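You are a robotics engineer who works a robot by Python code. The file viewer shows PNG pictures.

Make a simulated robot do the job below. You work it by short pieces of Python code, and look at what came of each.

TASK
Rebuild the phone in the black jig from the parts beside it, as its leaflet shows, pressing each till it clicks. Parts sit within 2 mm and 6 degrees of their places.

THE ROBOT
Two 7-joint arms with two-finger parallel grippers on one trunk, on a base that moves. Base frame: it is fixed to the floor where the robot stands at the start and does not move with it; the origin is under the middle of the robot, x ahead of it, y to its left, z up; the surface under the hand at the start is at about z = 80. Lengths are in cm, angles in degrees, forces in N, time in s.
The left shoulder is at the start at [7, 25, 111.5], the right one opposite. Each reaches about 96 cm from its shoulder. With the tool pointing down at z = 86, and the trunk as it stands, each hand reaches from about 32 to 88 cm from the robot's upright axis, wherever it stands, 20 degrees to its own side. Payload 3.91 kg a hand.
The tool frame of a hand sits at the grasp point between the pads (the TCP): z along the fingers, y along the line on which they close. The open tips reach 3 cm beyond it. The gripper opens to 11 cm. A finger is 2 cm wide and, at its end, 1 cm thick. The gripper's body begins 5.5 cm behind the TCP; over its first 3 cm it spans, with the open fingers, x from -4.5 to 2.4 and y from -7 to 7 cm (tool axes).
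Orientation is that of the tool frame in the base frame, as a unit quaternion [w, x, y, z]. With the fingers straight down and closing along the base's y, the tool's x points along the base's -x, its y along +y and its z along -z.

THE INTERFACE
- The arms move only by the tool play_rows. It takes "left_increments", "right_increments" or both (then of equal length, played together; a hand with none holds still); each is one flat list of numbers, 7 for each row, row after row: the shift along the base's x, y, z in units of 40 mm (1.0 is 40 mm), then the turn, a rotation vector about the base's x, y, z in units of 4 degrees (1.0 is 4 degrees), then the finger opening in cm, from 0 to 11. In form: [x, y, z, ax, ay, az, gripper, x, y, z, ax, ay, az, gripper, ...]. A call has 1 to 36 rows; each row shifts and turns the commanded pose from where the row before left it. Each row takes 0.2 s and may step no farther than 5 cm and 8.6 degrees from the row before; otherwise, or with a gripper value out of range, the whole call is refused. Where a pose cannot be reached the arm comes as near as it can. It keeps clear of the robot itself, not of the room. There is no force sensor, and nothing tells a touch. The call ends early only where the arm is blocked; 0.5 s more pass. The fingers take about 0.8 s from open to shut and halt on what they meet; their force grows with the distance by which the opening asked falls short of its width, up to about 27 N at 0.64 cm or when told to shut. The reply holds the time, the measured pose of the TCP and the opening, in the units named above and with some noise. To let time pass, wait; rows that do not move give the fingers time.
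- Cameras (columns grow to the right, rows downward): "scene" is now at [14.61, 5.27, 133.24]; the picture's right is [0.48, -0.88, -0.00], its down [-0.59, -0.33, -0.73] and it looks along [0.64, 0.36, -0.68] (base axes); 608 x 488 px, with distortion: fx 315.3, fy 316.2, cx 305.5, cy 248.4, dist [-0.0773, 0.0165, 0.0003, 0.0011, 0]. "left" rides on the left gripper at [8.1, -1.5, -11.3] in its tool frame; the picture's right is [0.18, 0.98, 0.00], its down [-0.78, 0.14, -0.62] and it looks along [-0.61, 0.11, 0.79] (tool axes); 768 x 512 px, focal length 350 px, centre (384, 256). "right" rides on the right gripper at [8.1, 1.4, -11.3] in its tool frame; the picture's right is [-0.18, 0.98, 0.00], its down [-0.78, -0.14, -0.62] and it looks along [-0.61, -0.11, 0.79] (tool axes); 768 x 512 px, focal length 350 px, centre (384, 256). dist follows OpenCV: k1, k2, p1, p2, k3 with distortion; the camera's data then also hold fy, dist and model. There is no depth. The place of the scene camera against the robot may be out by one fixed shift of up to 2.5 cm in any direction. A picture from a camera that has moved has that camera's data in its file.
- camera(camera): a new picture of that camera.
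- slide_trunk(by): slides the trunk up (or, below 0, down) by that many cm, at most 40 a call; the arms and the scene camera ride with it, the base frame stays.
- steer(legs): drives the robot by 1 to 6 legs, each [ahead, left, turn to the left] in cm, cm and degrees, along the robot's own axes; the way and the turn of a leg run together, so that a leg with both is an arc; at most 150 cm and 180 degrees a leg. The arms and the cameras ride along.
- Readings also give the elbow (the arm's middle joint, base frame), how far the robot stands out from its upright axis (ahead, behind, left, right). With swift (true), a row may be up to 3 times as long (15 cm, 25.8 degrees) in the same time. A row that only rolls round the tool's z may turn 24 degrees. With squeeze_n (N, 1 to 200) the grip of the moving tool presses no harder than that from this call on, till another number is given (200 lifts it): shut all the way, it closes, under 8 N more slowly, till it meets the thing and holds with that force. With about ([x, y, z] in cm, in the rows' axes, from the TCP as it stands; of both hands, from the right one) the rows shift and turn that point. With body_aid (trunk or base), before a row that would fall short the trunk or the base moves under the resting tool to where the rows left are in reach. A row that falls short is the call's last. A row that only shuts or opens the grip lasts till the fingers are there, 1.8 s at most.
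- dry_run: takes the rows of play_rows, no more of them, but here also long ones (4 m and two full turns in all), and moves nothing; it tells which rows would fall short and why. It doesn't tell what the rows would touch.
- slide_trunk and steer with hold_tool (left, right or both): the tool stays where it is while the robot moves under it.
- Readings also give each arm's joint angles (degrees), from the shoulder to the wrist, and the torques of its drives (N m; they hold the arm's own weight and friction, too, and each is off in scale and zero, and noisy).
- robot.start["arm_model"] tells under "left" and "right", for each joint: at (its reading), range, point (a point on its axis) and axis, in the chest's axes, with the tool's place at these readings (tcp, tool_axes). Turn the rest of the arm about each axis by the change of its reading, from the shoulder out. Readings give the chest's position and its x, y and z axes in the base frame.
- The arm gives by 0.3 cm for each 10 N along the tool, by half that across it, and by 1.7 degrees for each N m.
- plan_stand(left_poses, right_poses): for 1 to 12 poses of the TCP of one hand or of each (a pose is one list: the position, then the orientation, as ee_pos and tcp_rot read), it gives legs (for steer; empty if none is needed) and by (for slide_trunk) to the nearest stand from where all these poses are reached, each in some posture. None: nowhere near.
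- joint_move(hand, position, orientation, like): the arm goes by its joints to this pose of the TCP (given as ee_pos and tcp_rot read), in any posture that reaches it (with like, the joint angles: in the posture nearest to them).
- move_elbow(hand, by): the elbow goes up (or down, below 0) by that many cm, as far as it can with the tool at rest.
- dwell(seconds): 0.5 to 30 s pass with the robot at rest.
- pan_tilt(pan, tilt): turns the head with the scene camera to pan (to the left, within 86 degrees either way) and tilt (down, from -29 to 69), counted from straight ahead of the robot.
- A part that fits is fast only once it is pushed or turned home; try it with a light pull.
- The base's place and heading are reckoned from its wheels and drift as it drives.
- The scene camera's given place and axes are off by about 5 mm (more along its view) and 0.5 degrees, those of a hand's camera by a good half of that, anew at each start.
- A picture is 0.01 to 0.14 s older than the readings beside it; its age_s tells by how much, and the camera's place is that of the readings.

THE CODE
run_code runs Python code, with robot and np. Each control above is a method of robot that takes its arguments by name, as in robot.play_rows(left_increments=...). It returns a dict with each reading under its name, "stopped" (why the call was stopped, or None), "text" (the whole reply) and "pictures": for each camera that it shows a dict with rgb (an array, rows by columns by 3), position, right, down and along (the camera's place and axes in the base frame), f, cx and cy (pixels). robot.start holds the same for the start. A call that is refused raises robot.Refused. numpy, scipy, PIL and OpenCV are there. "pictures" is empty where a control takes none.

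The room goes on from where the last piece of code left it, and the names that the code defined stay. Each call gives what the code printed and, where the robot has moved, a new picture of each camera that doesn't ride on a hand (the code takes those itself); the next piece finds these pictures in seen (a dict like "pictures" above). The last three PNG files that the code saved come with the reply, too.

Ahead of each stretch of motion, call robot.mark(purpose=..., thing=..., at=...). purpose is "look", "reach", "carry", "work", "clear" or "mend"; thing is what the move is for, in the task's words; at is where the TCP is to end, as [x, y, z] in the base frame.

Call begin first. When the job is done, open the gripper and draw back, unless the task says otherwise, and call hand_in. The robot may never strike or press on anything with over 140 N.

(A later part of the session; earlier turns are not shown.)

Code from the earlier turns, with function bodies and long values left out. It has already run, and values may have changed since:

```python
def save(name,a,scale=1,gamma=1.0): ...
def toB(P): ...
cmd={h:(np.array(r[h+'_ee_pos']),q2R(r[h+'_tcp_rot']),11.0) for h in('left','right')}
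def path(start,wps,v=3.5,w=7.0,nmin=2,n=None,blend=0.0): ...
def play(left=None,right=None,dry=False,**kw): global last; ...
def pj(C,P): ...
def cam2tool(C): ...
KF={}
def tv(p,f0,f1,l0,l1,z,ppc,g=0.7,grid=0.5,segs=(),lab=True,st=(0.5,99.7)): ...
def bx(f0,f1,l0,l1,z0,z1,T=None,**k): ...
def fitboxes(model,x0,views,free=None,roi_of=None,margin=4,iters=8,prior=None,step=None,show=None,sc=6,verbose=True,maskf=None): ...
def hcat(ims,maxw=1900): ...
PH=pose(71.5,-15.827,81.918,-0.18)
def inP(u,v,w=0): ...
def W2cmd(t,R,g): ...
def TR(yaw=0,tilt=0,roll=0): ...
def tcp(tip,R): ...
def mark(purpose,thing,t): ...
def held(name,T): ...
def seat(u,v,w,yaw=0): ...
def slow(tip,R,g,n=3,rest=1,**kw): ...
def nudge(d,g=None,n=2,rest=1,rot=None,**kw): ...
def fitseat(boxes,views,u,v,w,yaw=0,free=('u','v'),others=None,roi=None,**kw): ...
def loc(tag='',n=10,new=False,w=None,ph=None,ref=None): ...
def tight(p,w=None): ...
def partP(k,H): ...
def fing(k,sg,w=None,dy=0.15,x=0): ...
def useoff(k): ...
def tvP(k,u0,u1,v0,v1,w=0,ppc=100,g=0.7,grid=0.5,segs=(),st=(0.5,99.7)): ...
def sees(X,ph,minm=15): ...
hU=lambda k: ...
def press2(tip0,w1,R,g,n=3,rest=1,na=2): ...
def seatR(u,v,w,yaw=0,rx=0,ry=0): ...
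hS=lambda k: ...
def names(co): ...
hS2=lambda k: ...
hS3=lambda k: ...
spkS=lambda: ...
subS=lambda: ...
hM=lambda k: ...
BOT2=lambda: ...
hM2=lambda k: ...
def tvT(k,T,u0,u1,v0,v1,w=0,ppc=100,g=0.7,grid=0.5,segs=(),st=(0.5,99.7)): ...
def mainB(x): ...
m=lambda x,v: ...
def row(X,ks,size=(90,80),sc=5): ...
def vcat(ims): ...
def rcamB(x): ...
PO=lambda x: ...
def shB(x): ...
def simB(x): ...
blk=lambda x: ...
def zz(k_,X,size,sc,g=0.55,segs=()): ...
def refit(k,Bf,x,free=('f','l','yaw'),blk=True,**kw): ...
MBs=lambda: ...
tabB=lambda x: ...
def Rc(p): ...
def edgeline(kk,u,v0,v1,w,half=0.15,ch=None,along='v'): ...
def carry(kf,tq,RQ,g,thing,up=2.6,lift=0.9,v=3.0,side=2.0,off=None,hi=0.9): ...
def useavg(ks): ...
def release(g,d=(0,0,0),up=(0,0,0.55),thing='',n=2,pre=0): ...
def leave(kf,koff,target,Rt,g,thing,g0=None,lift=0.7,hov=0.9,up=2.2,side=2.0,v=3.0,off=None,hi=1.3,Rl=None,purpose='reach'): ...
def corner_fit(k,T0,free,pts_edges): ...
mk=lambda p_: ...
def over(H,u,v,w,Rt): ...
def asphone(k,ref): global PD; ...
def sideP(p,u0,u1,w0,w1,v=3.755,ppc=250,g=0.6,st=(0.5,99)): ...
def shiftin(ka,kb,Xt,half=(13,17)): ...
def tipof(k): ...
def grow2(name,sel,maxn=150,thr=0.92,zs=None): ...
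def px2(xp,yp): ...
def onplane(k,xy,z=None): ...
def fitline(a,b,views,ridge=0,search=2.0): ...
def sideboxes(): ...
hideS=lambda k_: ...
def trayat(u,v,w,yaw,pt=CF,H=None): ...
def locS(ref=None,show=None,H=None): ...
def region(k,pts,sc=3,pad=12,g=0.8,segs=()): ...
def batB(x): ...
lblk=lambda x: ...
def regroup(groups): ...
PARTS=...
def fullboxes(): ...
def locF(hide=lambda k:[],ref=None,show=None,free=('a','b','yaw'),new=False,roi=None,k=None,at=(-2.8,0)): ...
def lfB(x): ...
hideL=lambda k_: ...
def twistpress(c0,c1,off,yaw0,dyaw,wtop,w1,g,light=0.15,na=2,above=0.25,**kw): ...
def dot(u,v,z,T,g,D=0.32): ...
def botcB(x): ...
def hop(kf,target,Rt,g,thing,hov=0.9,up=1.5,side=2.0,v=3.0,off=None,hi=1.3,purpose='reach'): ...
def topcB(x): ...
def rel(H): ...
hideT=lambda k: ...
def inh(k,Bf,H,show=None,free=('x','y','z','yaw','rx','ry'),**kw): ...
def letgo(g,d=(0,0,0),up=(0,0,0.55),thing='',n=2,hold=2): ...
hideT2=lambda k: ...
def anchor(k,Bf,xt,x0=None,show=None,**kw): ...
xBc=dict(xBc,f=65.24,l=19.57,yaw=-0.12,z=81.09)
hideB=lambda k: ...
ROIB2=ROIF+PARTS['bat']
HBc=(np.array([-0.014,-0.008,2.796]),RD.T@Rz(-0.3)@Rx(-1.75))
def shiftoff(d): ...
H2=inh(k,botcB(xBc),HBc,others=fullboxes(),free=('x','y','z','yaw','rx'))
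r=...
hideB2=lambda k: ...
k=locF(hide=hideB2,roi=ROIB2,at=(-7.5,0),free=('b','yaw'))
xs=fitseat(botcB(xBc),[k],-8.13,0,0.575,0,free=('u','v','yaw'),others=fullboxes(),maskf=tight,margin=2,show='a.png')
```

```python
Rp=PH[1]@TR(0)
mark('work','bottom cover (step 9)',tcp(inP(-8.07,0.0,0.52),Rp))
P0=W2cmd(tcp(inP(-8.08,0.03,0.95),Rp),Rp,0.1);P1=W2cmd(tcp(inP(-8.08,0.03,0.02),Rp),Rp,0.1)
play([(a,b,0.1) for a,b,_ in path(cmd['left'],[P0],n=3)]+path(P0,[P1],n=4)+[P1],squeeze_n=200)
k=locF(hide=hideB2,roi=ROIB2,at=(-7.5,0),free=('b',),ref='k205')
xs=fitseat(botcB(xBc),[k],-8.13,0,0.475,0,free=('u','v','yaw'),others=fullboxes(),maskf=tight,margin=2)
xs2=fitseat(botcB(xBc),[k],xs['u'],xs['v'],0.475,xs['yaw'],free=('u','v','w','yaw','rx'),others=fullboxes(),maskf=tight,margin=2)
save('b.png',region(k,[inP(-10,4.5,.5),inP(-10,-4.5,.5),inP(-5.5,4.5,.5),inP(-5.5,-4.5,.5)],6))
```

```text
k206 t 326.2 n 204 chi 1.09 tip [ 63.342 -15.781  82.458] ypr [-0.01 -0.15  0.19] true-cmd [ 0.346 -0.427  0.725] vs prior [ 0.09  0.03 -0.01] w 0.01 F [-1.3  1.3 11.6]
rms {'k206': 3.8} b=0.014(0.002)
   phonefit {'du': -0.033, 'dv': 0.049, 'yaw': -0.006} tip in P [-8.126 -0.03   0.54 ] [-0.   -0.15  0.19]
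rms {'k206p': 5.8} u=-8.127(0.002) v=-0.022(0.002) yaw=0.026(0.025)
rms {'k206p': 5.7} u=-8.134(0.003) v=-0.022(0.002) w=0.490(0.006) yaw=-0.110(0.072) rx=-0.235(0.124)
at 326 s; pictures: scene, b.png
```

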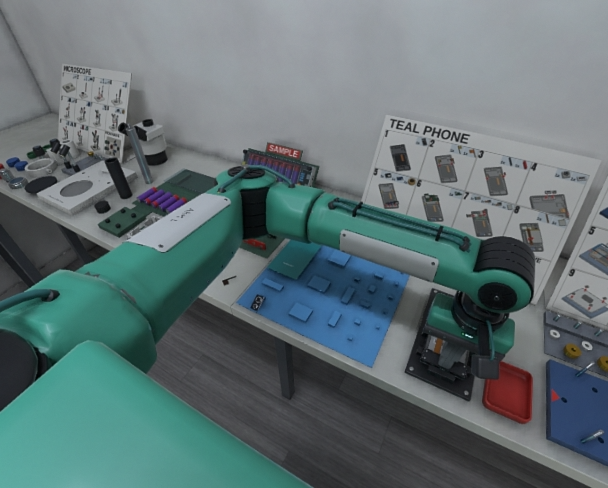

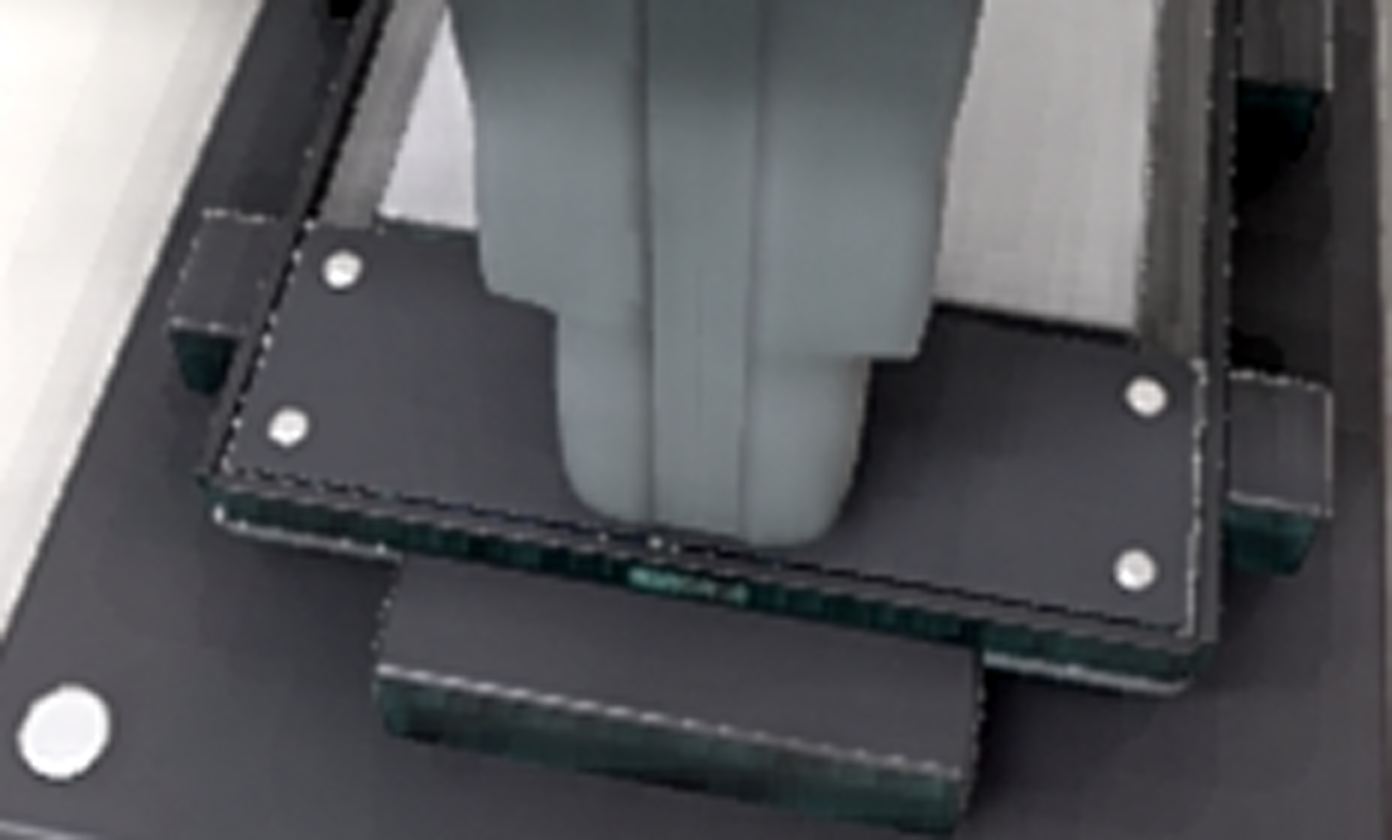

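```python
useoff('k205');t0=KF['k206']['tip'];R0=KF['k205']['R']
mark('clear','bottom cover (step 9)',tcp(t0+[0.05,0.0,1.0],R0))
slow(t0+[0.05,0.0,1.0],R0,2.5,n=2,rest=0,squeeze_n=200)
k=locF(hide=hideB2,roi=ROIB2,at=(-7.5,0),free=('b','yaw'),ref='k205')
xs=fitseat(botcB(xBc),[k],-8.13,0,0.475,0,free=('u','v','yaw'),others=fullboxes(),maskf=tight,margin=2)
xs2=fitseat(botcB(xBc),[k],xs['u'],xs['v'],0.475,xs['yaw'],free=('u','v','w','yaw','rx'),others=fullboxes(),maskf=tight,margin=2)
save('b.png',vcat([tvP(k_,-10,-6.5,-4.2,4.2,0.55,120) for k_ in('k205p','k206p',k)]))
```

```text
k207 t 327.1 n 248 chi 1.06 tip [ 63.333 -15.925  83.548] ypr [-0.01 -0.19  0.22] true-cmd [ 0.332 -0.521  0.295] vs prior [ 0.19  0.06 -0.01] w 2.49 F [-0.5  0.3  0.7]
rms {'k207': 8.6} b=-0.049(0.008) yaw=0.127(0.086)
   phonefit {'du': -0.032, 'dv': 0.018, 'yaw': 0.127} tip in P [-8.134 -0.123  1.63 ] [-0.13 -0.19  0.22]
rms {'k207p': 6.5} u=-8.122(0.002) v=0.001(0.001) yaw=0.071(0.032)
rms {'k207p': 6.4} u=-8.142(0.003) v=0.000(0.002) w=0.517(0.006) yaw=-0.034(0.072) rx=-0.214(0.134)
at 327 s; pictures: scene, b.png
```

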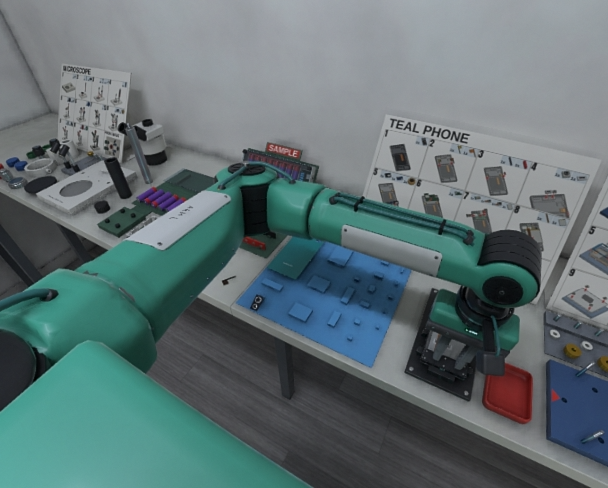

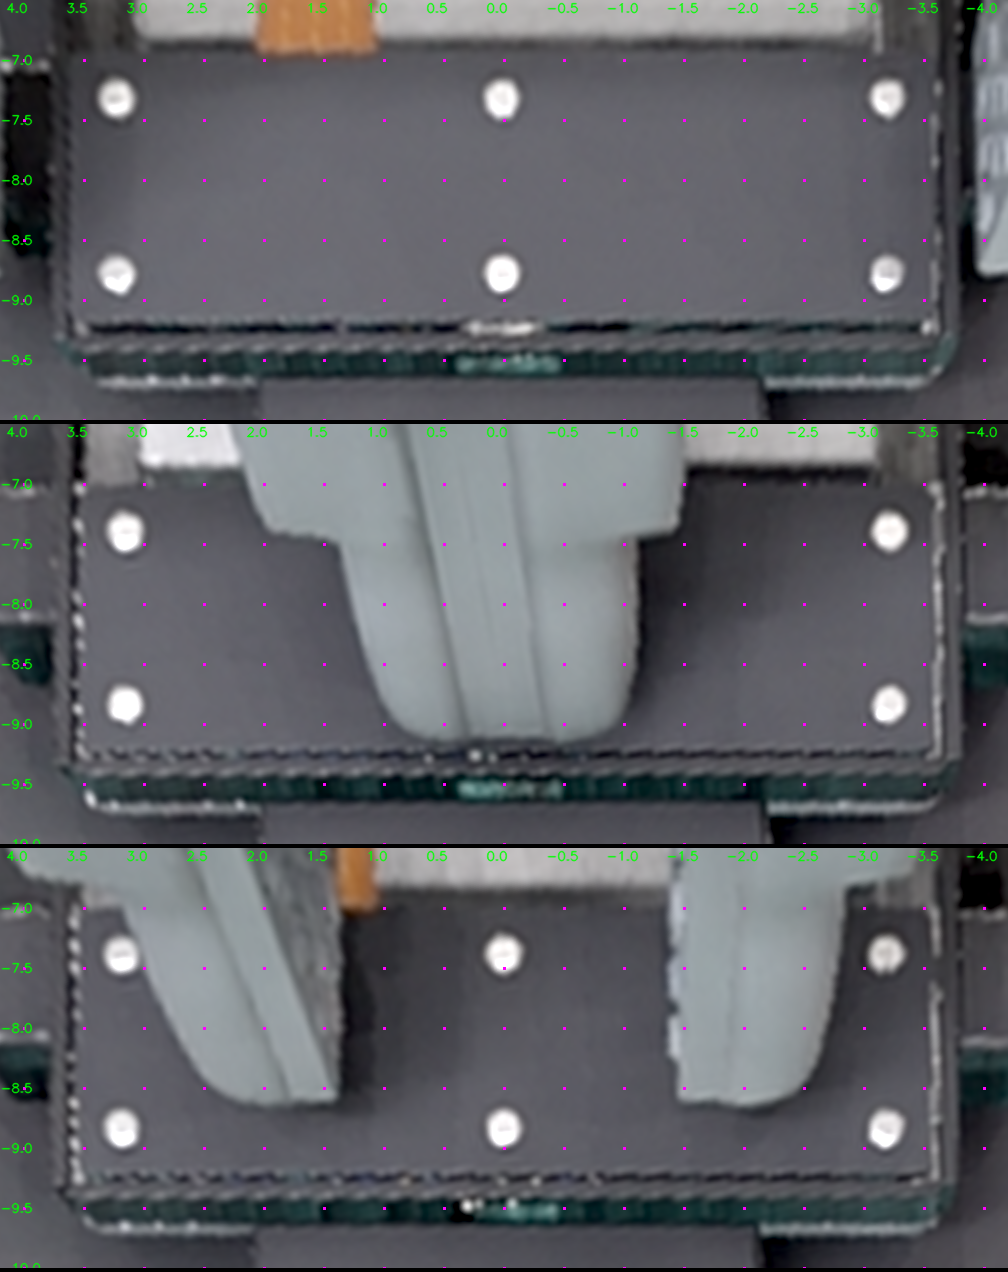

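```python
PARTS['botc']=botcB(xBc)(seat(-8.125,-0.005,0.478,0.05))
print(sees(np.array([83,17.5,81.2]),False))
print(sees(np.array([69,19.5,81.2]),False))
```

```text
[('J2', 43.0, [-21.0, -33.0, 18.0]), ('M1', 33.1, [-16.0, -23.0, 17.0]), ('k5', 39.6, [-19.0, -31.0, 16.0]), ('k6', 39.3, [-19.0, -31.0, 15.0]), ('k7', 39.3, [-19.0, -31.0, 15.0]), ('k12', 39.0, [-20.0, -29.0, 16.0]), ('k42', 39.4, [-19.0, -31.0, 16.0]), ('k43', 39.6, [-19.0, -31.0, 16.0]), ('k44', 39.2, [-19.0, -31.0, 15.0]), ('k45', 39.3, [-19.0, -31.0, 15.0]), ('k46', 39.3, [-19.0, -31.0, 15.0]), ('k47', 39.4, [-20.0, -31.0, 15.0]), ('k51', 39.8, [-17.0, -32.0, 17.0]), ('k52', 29.7, [-15.0, -22.0, 13.0]), ('k53', 29.4, [-15.0, -22.0, 12.0]), ('k67', 42.0, [-19.0, -34.0, 16.0]), ('k90', 25.9, [-12.0, -18.0, 15.0]), ('k91', 25.6, [-12.0, -18.0, 14.0]), ('k92', 25.6, [-12.0, -18.0, 14.0]), ('k99', 25.3, [-16.0, -18.0, 8.0]), ('k100', 24.8, [-15.0, -18.0, 7.0]), ('k101', 24.8, [-15.0, -18.0, 7.0]), ('k102', 47.7, [-27.0, -36.0, 16.0]), ('k103', 48.1, [-27.0, -36.0, 16.0]), ('k104', 48.1, [-28.0, -36.0, 16.0]), ('k105', 48.2, [-28.0, -36.0, 16.0]), ('k106', 48.2, [-28.0, -36.0, 16.0]), ('k107', 48.2, [-27.0, -36.0, 16.0]), ('k108', 48.1, [-27.0, -36.0, 15.0]), ('k109', 47.4, [-26.0, -36.0, 17.0]), ('k172', 43.7, [-22.0, -34.0, 16.0]), ('k173', 43.6, [-22.0, -34.0, 16.0]), ('k174', 43.6, [-22.0, -34.0, 15.0]), ('k175', 44.0, [-22.0, -34.0, 16.0]), ('k176', 43.5, [-22.0, -34.0, 15.0]), ('k177', 43.5, [-22.0, -34.0, 15.0]), ('k178', 23.3, [-11.0, -14.0, 15.0]), ('k179', 22.7, [-11.0, -14.0, 14.0]), ('k180', 22.6, [-11.0, -14.0, 14.0]), ('k181', 42.6, [-22.0, -33.0, 16.0]), ('k182', 42.4, [-22.0, -33.0, 15.0]), ('k183', 42.5, [-22.0, -33.0, 16.0]), ('k184', 42.4, [-22.0, -33.0, 15.0]), ('k185', 42.7, [-22.0, -33.0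, 16.0])]
[('M2', 23.6, [-7.0, -16.0, 16.0]), ('k1', 22.2, [-7.0, -16.0, 14.0]), ('k2', 22.1, [-7.0, -15.0, 14.0]), ('k3', 22.1, [-7.0, -15.0, 14.0]), ('k4', 24.0, [-7.0, -16.0, 16.0]), ('k13', 30.2, [-14.0, -22.0, 14.0]), ('k14', 27.2, [-19.0, -17.0, 10.0]), ('k15', 26.6, [-19.0, -17.0, 9.0]), ('k16', 26.8, [-19.0, -17.0, 9.0]), ('k17', 27.9, [-18.0, -18.0, 11.0]), ('k18', 27.2, [-19.0, -17.0, 10.0]), ('k19', 25.9, [-19.0, -15.0, 9.0]), ('k20', 25.8, [-19.0, -15.0, 9.0]), ('k186', 19.4, [-8.0, -10.0, 15.0]), ('k187', 19.0, [-8.0, -10.0, 14.0]), ('k188', 18.8, [-8.0, -10.0, 14.0]), ('k189', 18.8, [-8.0, -10.0, 14.0]), ('k197', 18.7, [-11.0, -1.0, 15.0]), ('k198', 18.0, [-12.0, -1.0, 14.0]), ('k199', 18.2, [-12.0, -1.0, 14.0])]
at 327 s; pictures: none, as the robot has not moved
```

```python
a=hcat([tv(k_,79,86,14.5,24.5,81.17,70,grid=1) for k_ in('k178','k169')])
b=hcat([tv(k_,67.5,74.5,14.5,24.5,81.17,70,grid=1) for k_ in('k1','k198')])
save('a.png',vcat([a,b]))
save('b.png',KF['k169']['rgb'][::-1,::-1],2,0.8)
save('c.png',vcat([region('k198',[[68,23.6,81],[68,15.4,81],[70,23.6,81],[70,15.4,81]],8),region('k187',[[68,23.6,81],[68,15.4,81],[70,23.6,81],[70,15.4,81]],7)]))
```

```text
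at 327 s; pictures: a.png, b.png, c.png
```

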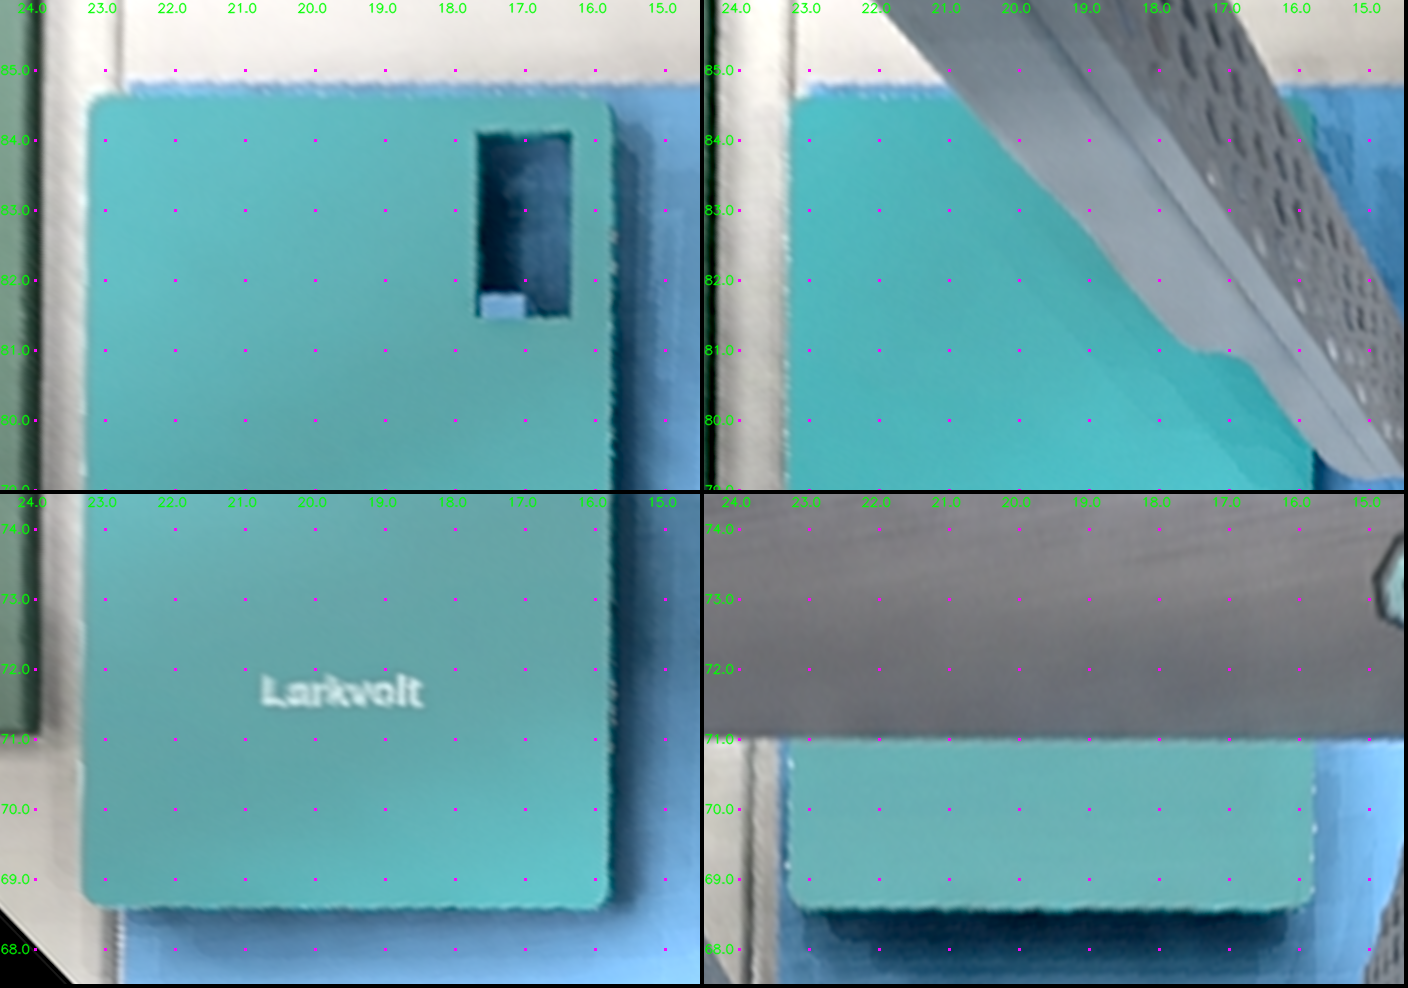

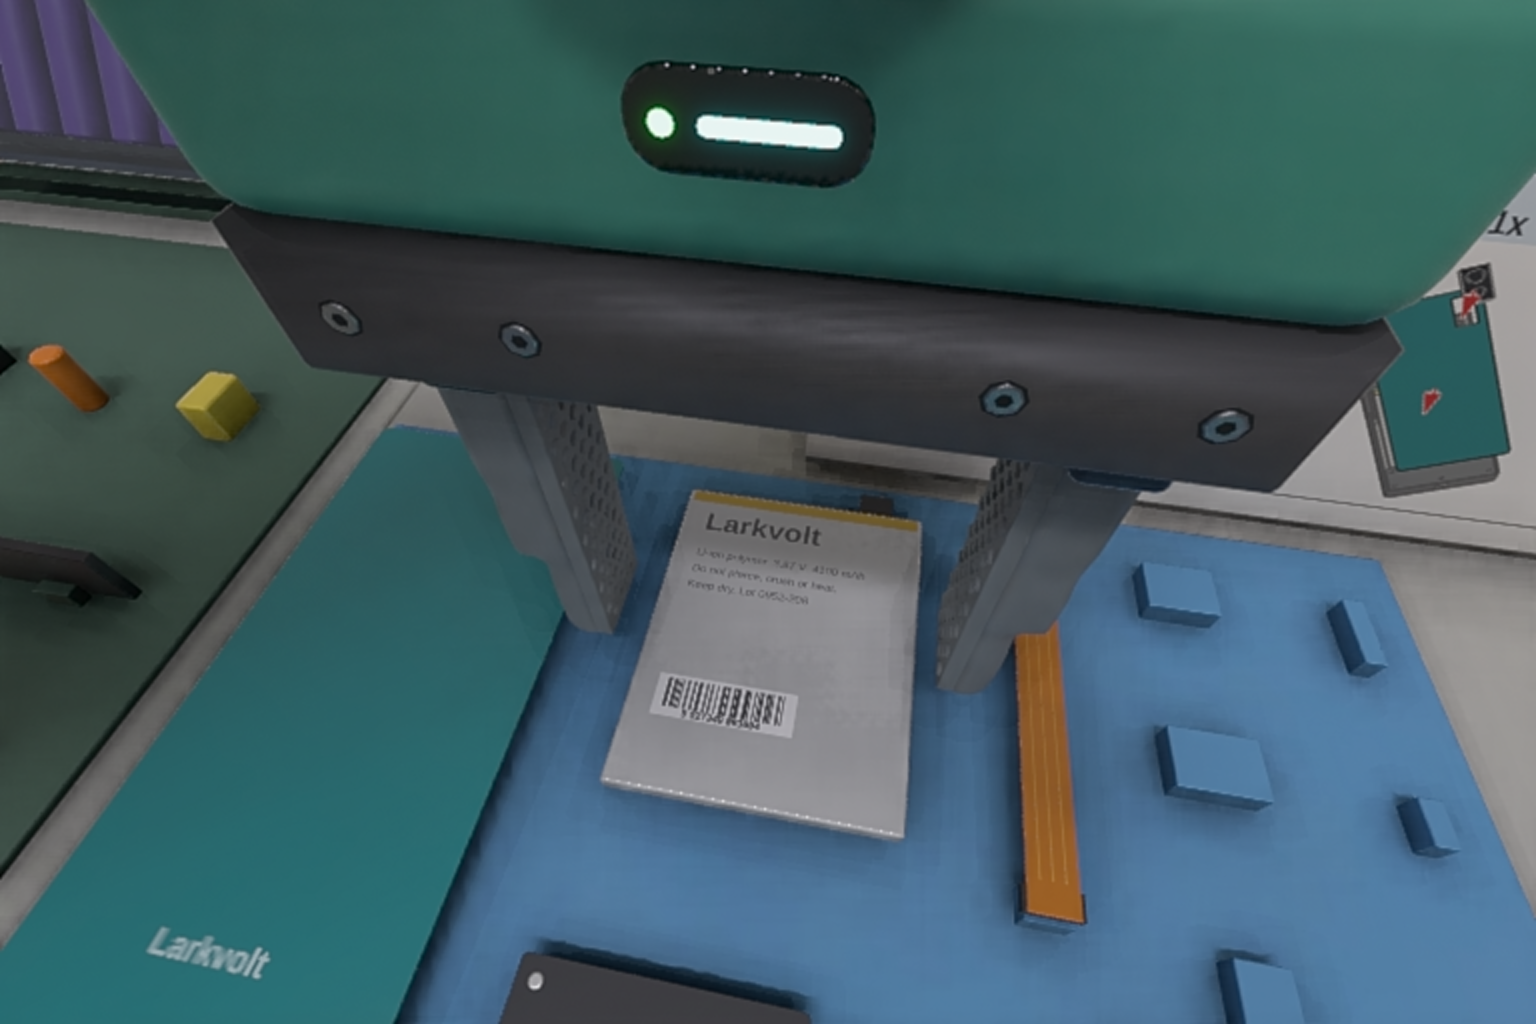

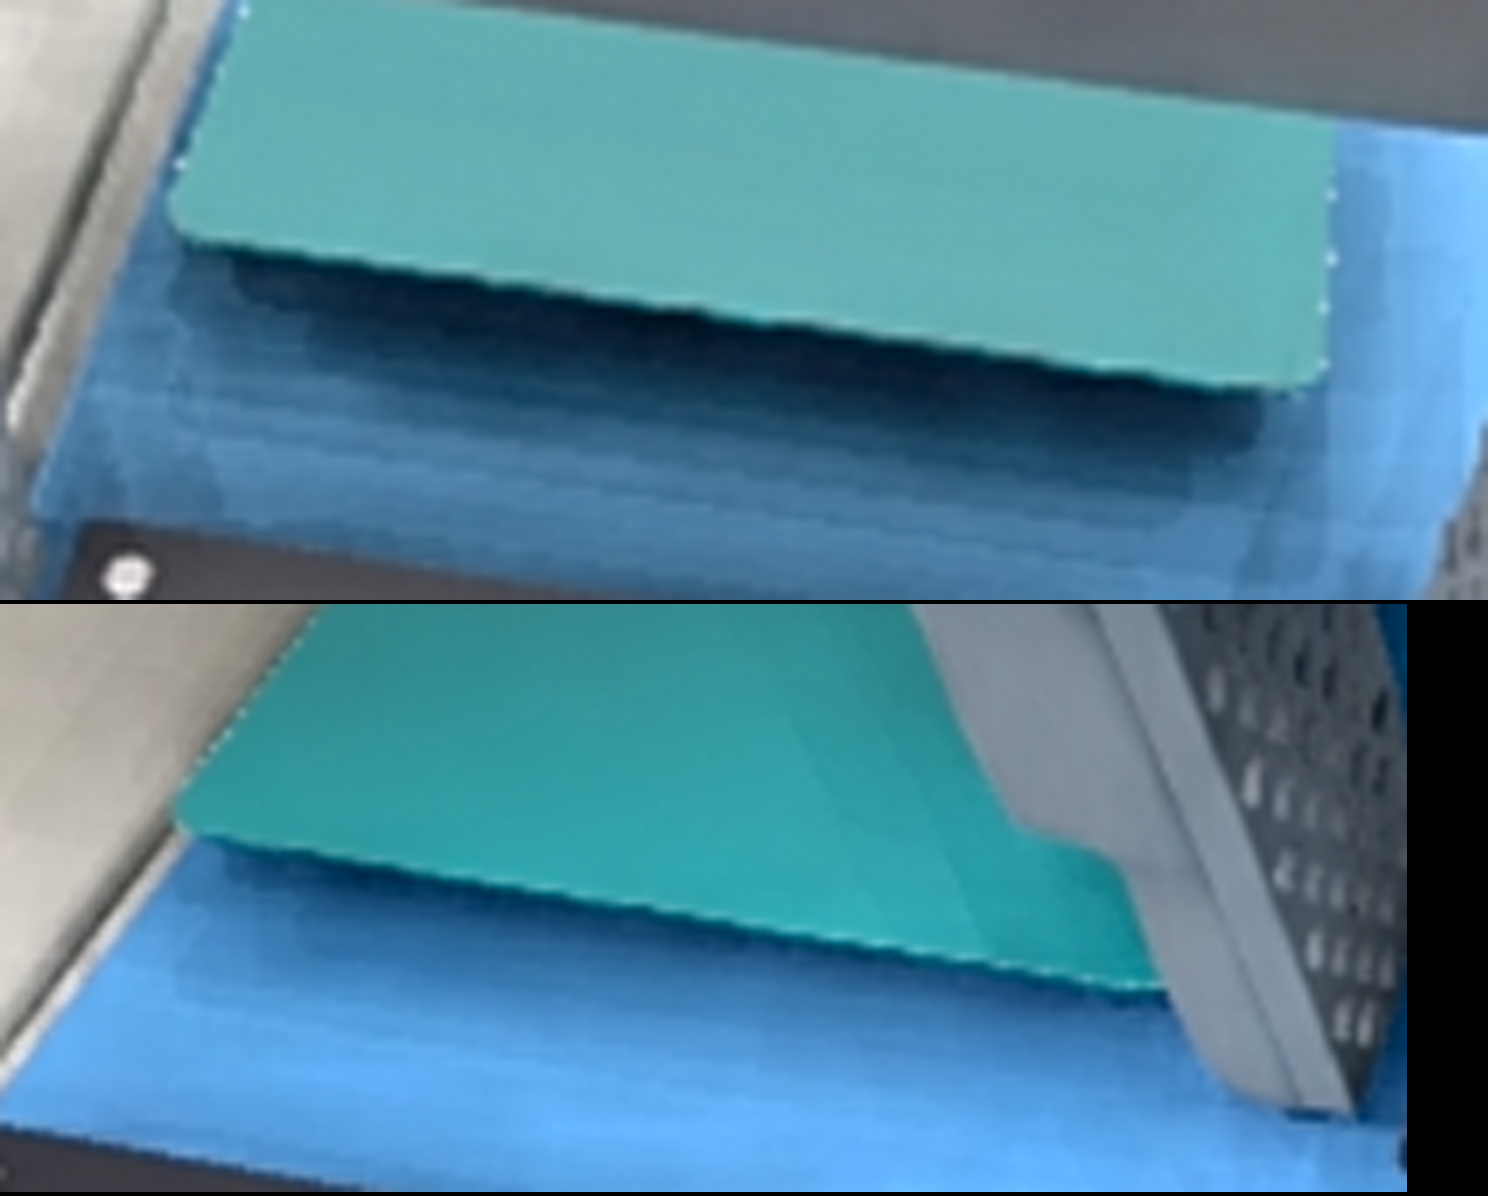

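```python
def backB(x):
    def f(T):
        L=x['L']/2;W=x['W']/2;r=x['r'];H=x['H'];u0,u1,v0,v1=x['u0'],x['u1'],x['v0'],x['v1']
        o=[bx(-L+r,u0,-W,W,0,H,T,g=0),bx(-L,-L+r,-W+r,W-r,0,H,T,g=0),bx(u0,L-r,v1,W,0,H,T,g=0),bx(u0,L-r,-W,v0,0,H,T,g=0),bx(u1,L,-W+r,W-r,0,H,T,g=0)]
        o+=[bx(a*(L-r)-r,a*(L-r)+r,b*(W-r)-r,b*(W-r)+r,0,H-1e-3,T,g=0,n=12) for a in(1,-1) for b in(1,-1)]
        return o
    return f
xK=dict(f=76.62,l=19.52,z=81.09,yaw=-0.15,rx=0,ry=0,L=16.03,W=7.52,r=0.3,H=0.08,u0=4.88,u1=7.49,v0=-3.15,v1=-1.83)
xK=fitboxes(lambda x,v:backB(x)(PO(x))+[bx(68,85,14,23.1,80.2,80.39,g=5)],xK,['k178','k1','k169','k187','M2','k198','k91'],free=['f','l','yaw','L','W','r','H','u0','u1','v0','v1'],roi_of=lambda x,v:backB(x)(PO(x)),maskf=tight,margin=3,iters=6,show='a.png',sc=2)
print(xK)
```

```text
rms {'k178': 5.1, 'k1': 6.3, 'k169': 6.9, 'k187': 4.6, 'M2': 6.2, 'k198': 6.1, 'k91': 7.8} f=76.626(0.001) l=19.551(0.001) yaw=-0.182(0.009) L=16.052(0.002) W=7.491(0.001) r=0.287(0.006) H=0.087(0.001) u0=4.872(0.003) u1=7.481(0.005) v0=-3.173(0.002) v1=-1.814(0.003)
{'f': 76.62607151127087, 'l': 19.550708510600053, 'z': 81.09, 'yaw': -0.18218988497972982, 'rx': 0.0, 'ry': 0.0, 'L': 16.051943428037994, 'W': 7.491468781338246, 'r': 0.28657277696751043, 'H': 0.08718669243558161, 'u0': 4.871738043185501, 'u1': 7.48063064073595, 'v0': -3.1732353207184207, 'v1': -1.8139615647489855}
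at 327 s; pictures: a.png
```

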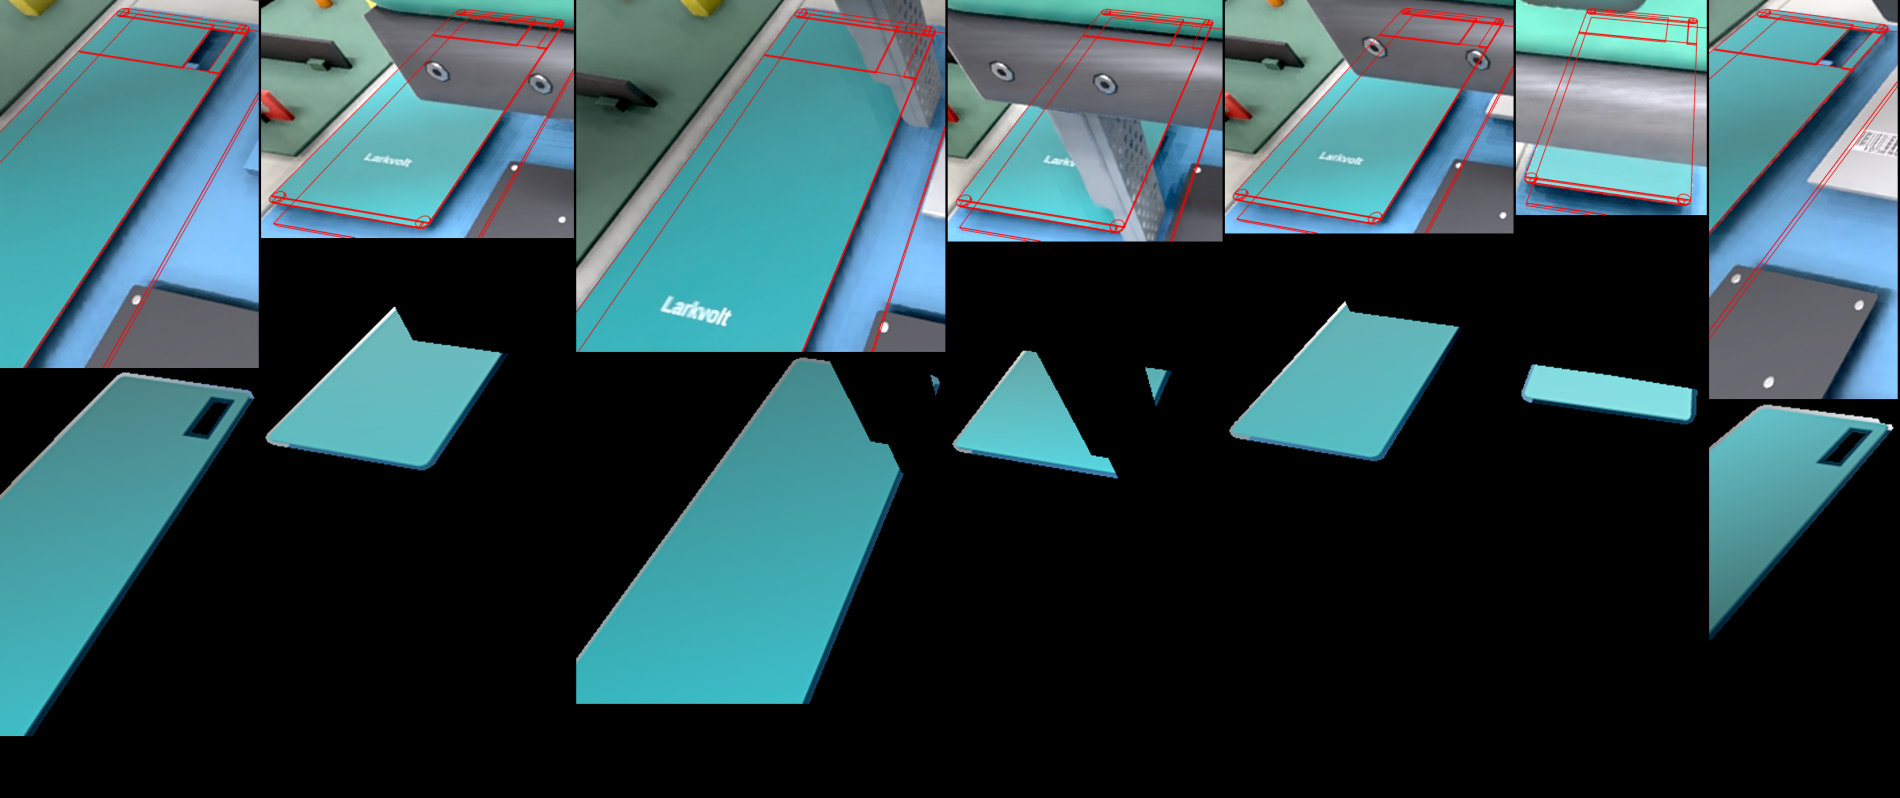

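```python
save('a.png',hcat([tv(k_,70,84,18,32,80.5,50,grid=1) for k_ in('k169','k186')]))
print([(n,(cam2tool(KF[n]['C'])[0]-toB(KF[n]['cmd'][0])).round(2)) for n in ['k169','k170','k171','k186','k187','k188','k197','k198']])
```

```text
[('k169', array([ 0.22, -0.4 ,  0.05])), ('k170', array([ 0.22, -0.52,  0.11])), ('k171', array([ 0.21, -0.48,  0.12])), ('k186', array([ 0.29, -0.55, -0.03])), ('k187', array([ 0.37, -0.54,  0.15])), ('k188', array([ 0.39, -0.58,  0.12])), ('k197', array([ 0.33, -0.7 ,  0.23])), ('k198', array([ 0.32, -0.81,  0.15]))]
at 327 s; pictures: a.png
```

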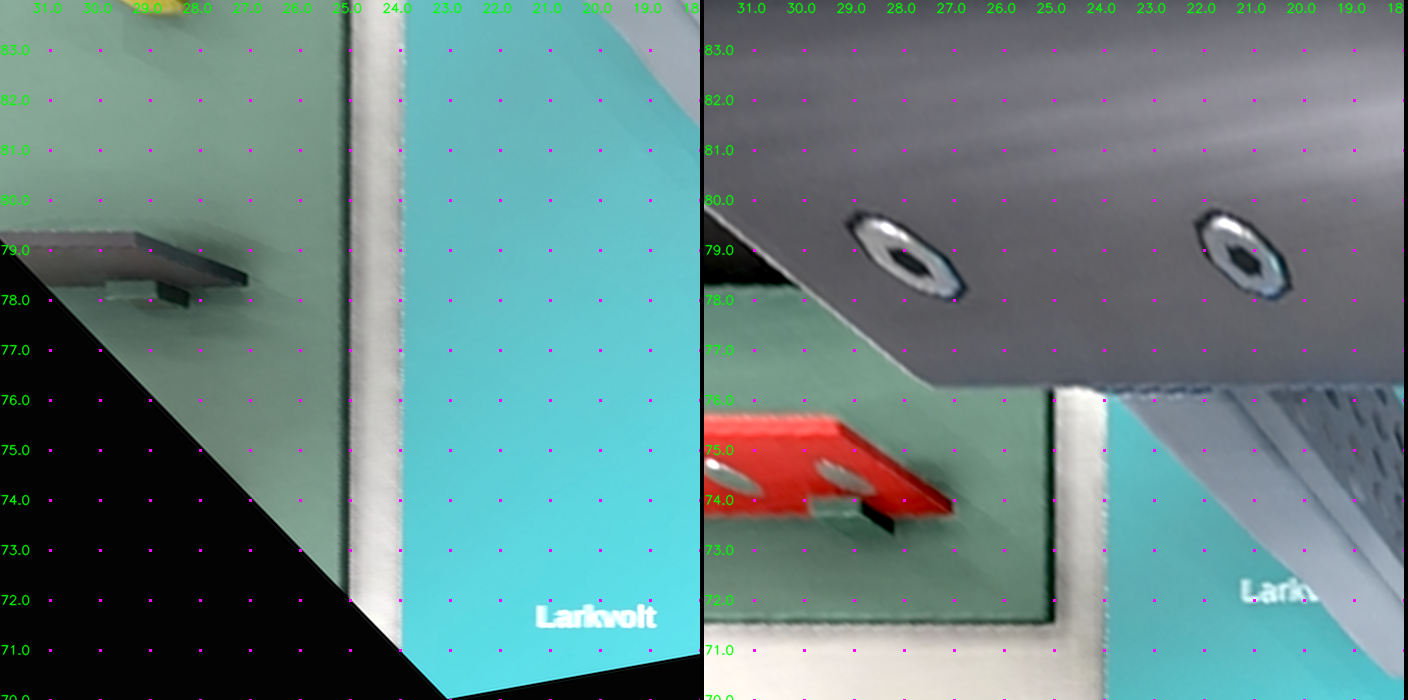

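```python
Tk=PO(xK);tK=Tk[0]+Tk[1]@[-0.19,0,-0.22];RK=TR(xK['yaw']);print(tK)
hop('k207',tK,RK,8.3,'teal back cover (step 10)',off=['k169','k170','k187','k197','k198'],hov=1.0)
k=loc()
save('a.png',KF[k]['rgb'][::-1,::-1],2,0.8)
xK2=refit(k,backB,xK,free=('f','l','yaw'),blk=False,show='b.png',sc=3)
```

```text
[76.43607247 19.55131267 80.87      ]
k208 t 331.7 n 4 chi 0.60 tip [76.516 19.432 81.696] ypr [-0.29 -0.44 -0.03] true-cmd [ 0.395 -0.711 -0.037] vs prior [-0.03 -0.17  0.01] w 8.29 F 
rms {'k208': 7.7} f=76.676(0.007) l=19.610(0.003) yaw=-0.349(0.048)
at 332 s; pictures: scene, a.png, b.png
```

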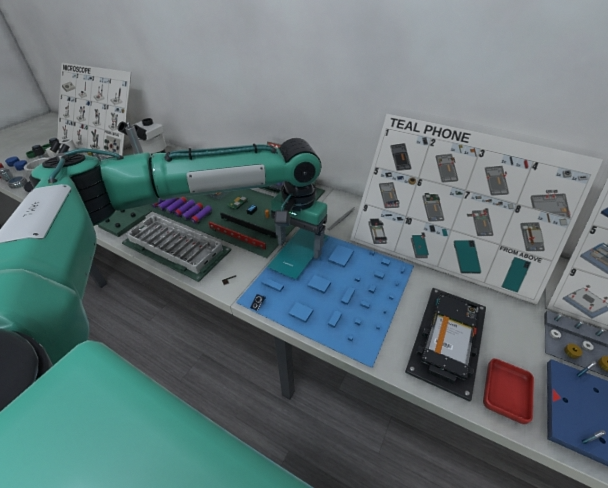

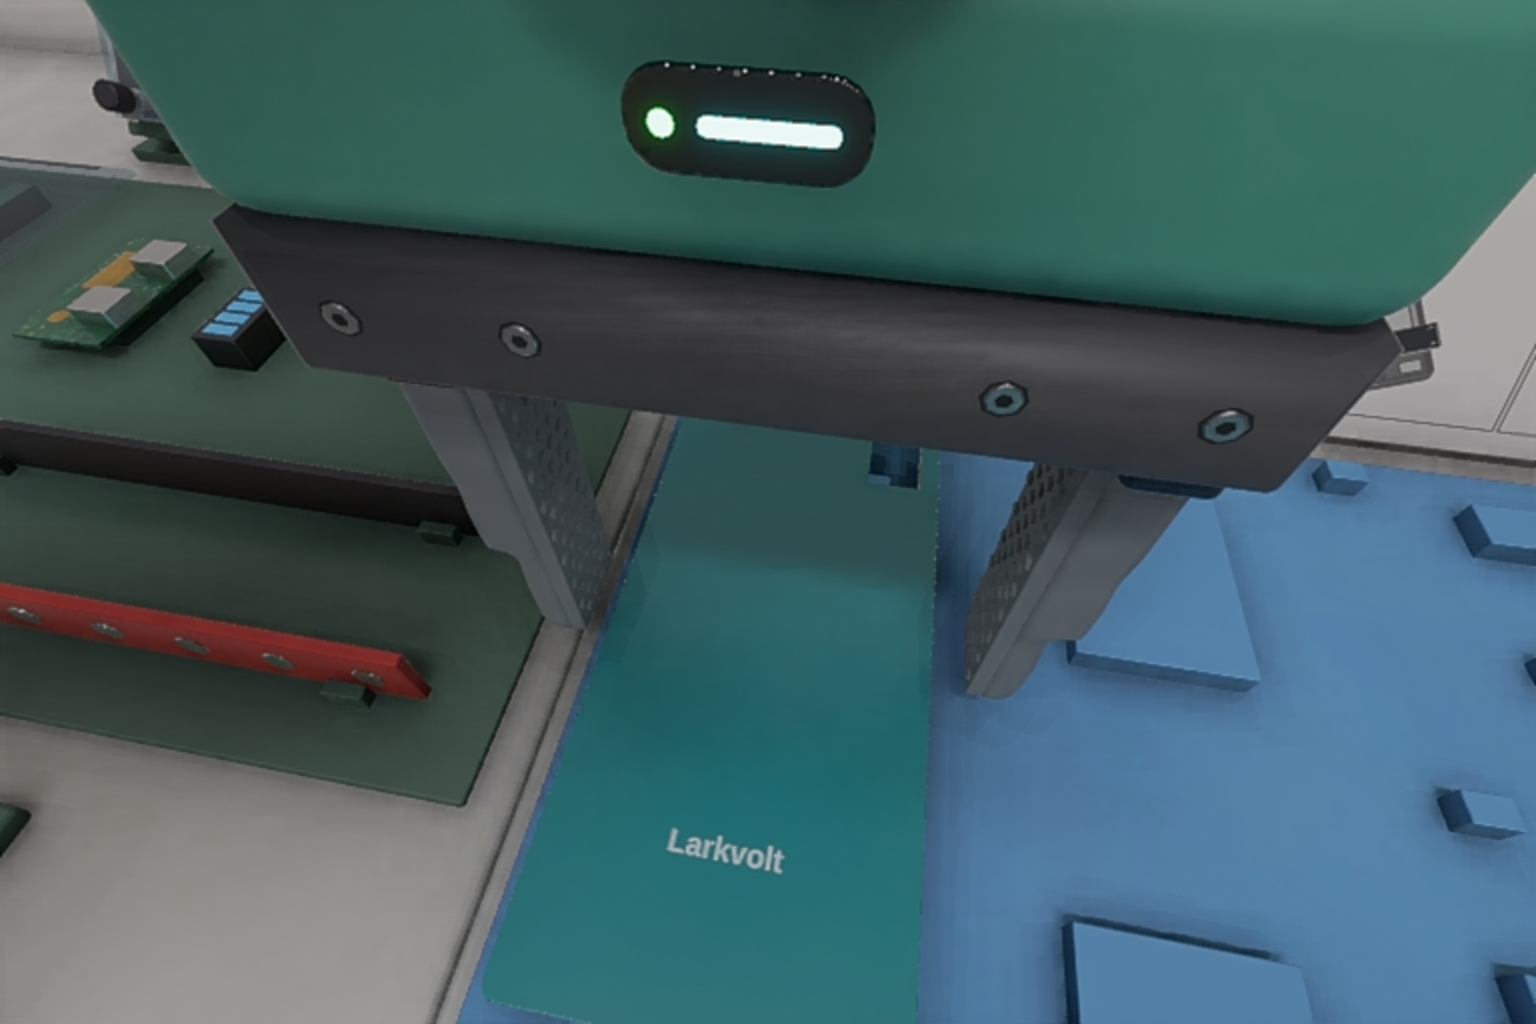

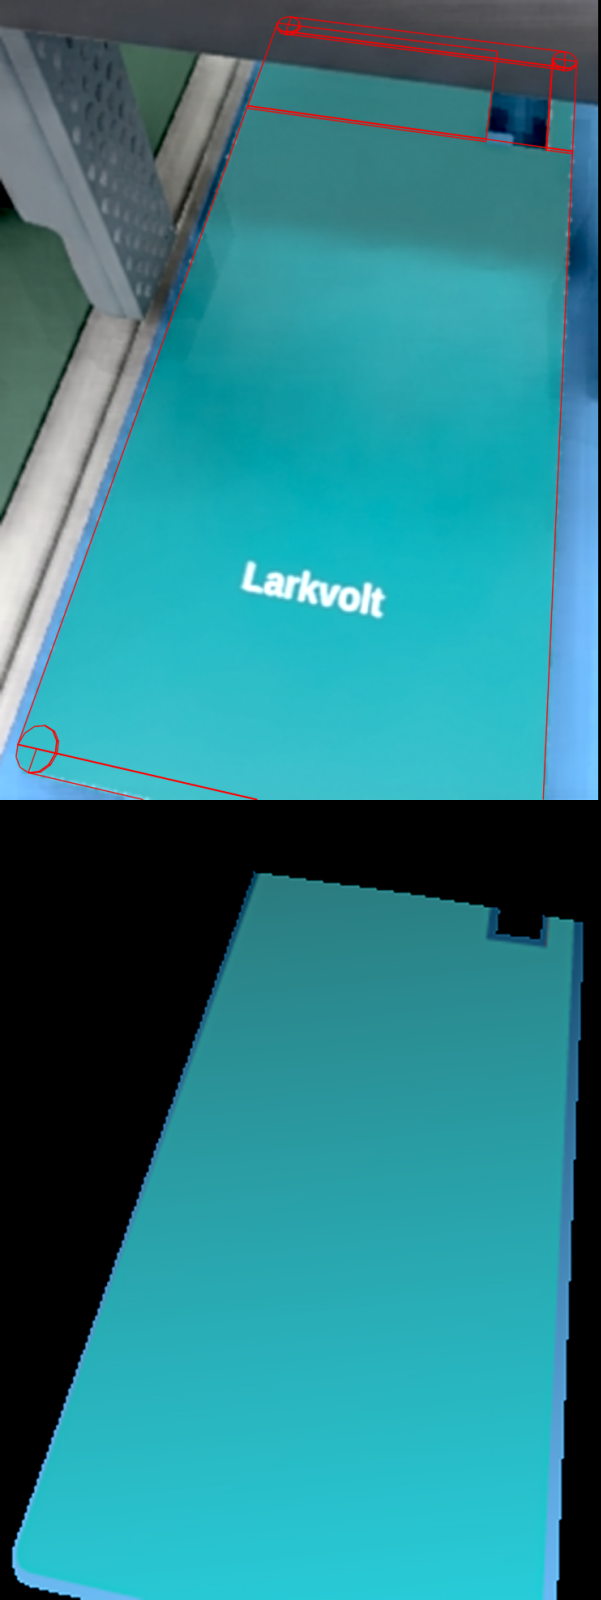

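```python
from scipy.optimize import least_squares
from scipy.ndimage import map_coordinates
def edgeobs(p,T,edges,mask,rad=3.0,step=0.12):
    img=p['rgb'].astype(np.float32);O=[];s=np.arange(-rad-1.5,rad+1.51,0.25)
    for ie,(a,b) in enumerate(edges):
        a,b=np.array(a,float),np.array(b,float);n=max(2,int(np.linalg.norm(b-a)/step));Q=a+(b-a)*((np.arange(n)+.5)/n)[:,None]
        uv=pj(p['C'],Q@T[1].T+T[0]);uv2=pj(p['C'],(Q+(b-a)*1e-3)@T[1].T+T[0]);tg=uv2-uv;tg/=np.linalg.norm(tg,axis=1)[:,None];nr=np.c_[tg[:,1],-tg[:,0]]
        for q,c,t_,n_ in zip(Q,uv,tg,nr):
            P=c+s[:,None,None]*n_+np.array([-1,0,1.])[None,:,None]*t_
            if P[...,0].min()<1 or P[...,0].max()>766 or P[...,1].min()<1 or P[...,1].max()>510: continue
            if mask[np.round(P[...,1]).astype(int),np.round(P[...,0]).astype(int)].min()<0.5: continue
            pr=np.stack([map_coordinates(img[...,ch],[P[...,1],P[...,0]],order=1).mean(1) for ch in range(3)],1)
            A,B_=pr[s<-rad].mean(0),pr[s>rad].mean(0);d=B_-A
            if np.linalg.norm(d)<10: continue
            y=np.clip((pr-A)@d/(d@d),0,1);m=np.abs(s)<=rad;e=rad+0.125-y[m].sum()*0.25
            O.append((q,c+e*n_,n_,ie,np.linalg.norm(d)))
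    return O
def edgefit(k,x0,edges,free=('f','l','z','yaw'),rads=(4,2.5,2),mask=None,verbose=True,prior=None):
    p=KF[k];mask=tight(p) if mask is None else mask;x=dict(x0);prior=prior or {}
    for rad in rads:
        O=edgeobs(p,PO(x),edges,mask,rad);Q=np.array([o[0] for o in O]);U=np.array([o[1] for o in O]);N=np.array([o[2] for o in O]);ie=np.array([o[3] for o in O])
        def res(z):
            T=PO(dict(x,**dict(zip(free,z))));return np.r_[((pj(p['C'],Q@T[1].T+T[0])-U)*N).sum(1),[(z[i]-x0[a])/prior.get(a,100) for i,a in enumerate(free)]]
        r=least_squares(res,[x[a] for a in free],loss='soft_l1',f_scale=0.3);x.update(zip(free,map(float,r.x)))
    if verbose: print(k,' '.join('%s=%.3f'%(a,x[a]) for a in free),'| n,res',[(int(i),int((ie==i).sum()),round(float(np.median(r.fun[:len(ie)][ie==i])),2)) for i in np.unique(ie)],'rms %.2f'%np.sqrt(np.mean(r.fun[:len(ie)]**2)))
    return x
def backE(x):
    L=x['L']/2;W=x['W']/2;r=x['r'];H=x['H']-0.02;u0,u1,v0,v1=x['u0'],x['u1'],x['v0'],x['v1'];e=0.2
    return [((-L+r,W,H),(L-r,W,H)),((L-r,-W,H),(-L+r,-W,H)),((-L,-W+r,H),(-L,W-r,H)),((L,W-r,H),(L,-W+r,H)),((u0,v0+e,H),(u0,v1-e,H)),((u0+e,v0,H),(u1-e,v0,H)),((u0+e,v1,H),(u1-e,v1,H)),((u1,v0+e,H),(u1,v1-e,H))]
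for fr in [('f','l','yaw'),('f','l','z','yaw'),('f','l','z','yaw','ry')]:
    x_=edgefit('k208',xK2,backE(xK),free=fr);print(rel(held('k208',PO(x_))))
```

```text
k208 f=76.670 l=19.620 yaw=-0.360 | n,res [(0, 112, -0.39), (1, 104, -0.38), (2, 8, 0.16), (4, 7, -0.7), (5, 6, -0.1), (6, 6, 0.32)] rms 0.47
(array([-0.157,  0.188,  3.604]), array([-0.07, -0.44,  0.03]))
k208 f=76.681 l=19.655 z=81.455 yaw=-0.273 | n,res [(0, 110, -0.06), (1, 103, 0.01), (2, 8, 0.04), (4, 5, -1.03), (5, 3, -0.25), (6, 3, 0.92)] rms 0.49
(array([-0.166,  0.224,  3.239]), array([ 0.01, -0.44,  0.03]))
k208 f=76.683 l=19.655 z=81.440 yaw=-0.258 ry=0.246 | n,res [(0, 110, -0.01), (1, 103, 0.01), (2, 8, 0.0), (4, 5, -0.63), (5, 3, -0.16), (6, 3, 0.96)] rms 0.46
(array([-0.168,  0.223,  3.254]), array([ 0.03, -0.19,  0.03]))
at 332 s; pictures: none, as the robot has not moved
```

```python
for fr in [('f','l','yaw'),('f','l','z','yaw'),('f','l','z','yaw','ry')]:
    x_=edgefit('k208',xK2,backE(xK),free=fr,rads=(1.75,1.5,1.5));print(rel(held('k208',PO(x_))))
x_b=refit('k208',backB,xK2,free=('f','l','z','yaw'),blk=False,margin=2);print(rel(held('k208',PO(x_b))))
sg=[(np.array(a)@PO(x_)[1].T+PO(x_)[0],np.array(b)@PO(x_)[1].T+PO(x_)[0],(255,0,0)) for a,b in backE(xK)]
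save('a.png',hcat([region('k208',[[68,24.5,81],[68,21,81],[73,24.5,81],[73,21,81]],7,segs=sg),region('k208',[[78,18.5,81],[78,15,81],[84,18.5,81],[84,15,81]],7,segs=sg)]))
```

```text
k208 f=76.673 l=19.614 yaw=-0.256 | n,res [(0, 112, -0.28), (1, 104, -0.27), (2, 8, 0.14), (4, 7, -0.81), (5, 5, -0.02), (6, 6, 0.42)] rms 0.39
(array([-0.161,  0.183,  3.604]), array([ 0.03, -0.44,  0.03]))
k208 f=76.680 l=19.609 z=81.156 yaw=-0.228 | n,res [(0, 112, -0.02), (1, 105, 0.01), (2, 8, 0.05), (4, 6, -1.43), (5, 5, -0.28), (6, 5, 0.37)] rms 0.32
(array([-0.167,  0.178,  3.538]), array([ 0.06, -0.44,  0.03]))
k208 f=76.680 l=19.609 z=81.153 yaw=-0.220 ry=0.081 | n,res [(0, 112, -0.01), (1, 105, -0.0), (2, 8, 0.07), (4, 5, -1.36), (5, 5, -0.23), (6, 5, 0.38)] rms 0.30
(array([-0.167,  0.178,  3.542]), array([ 0.07, -0.36,  0.03]))
rms {'k208': 7.7} f=76.689(0.007) l=19.618(0.003) z=81.031(0.009) yaw=-0.289(0.050)
(array([-0.178,  0.187,  3.663]), array([-0.  , -0.44,  0.03]))
at 332 s; pictures: a.png
```

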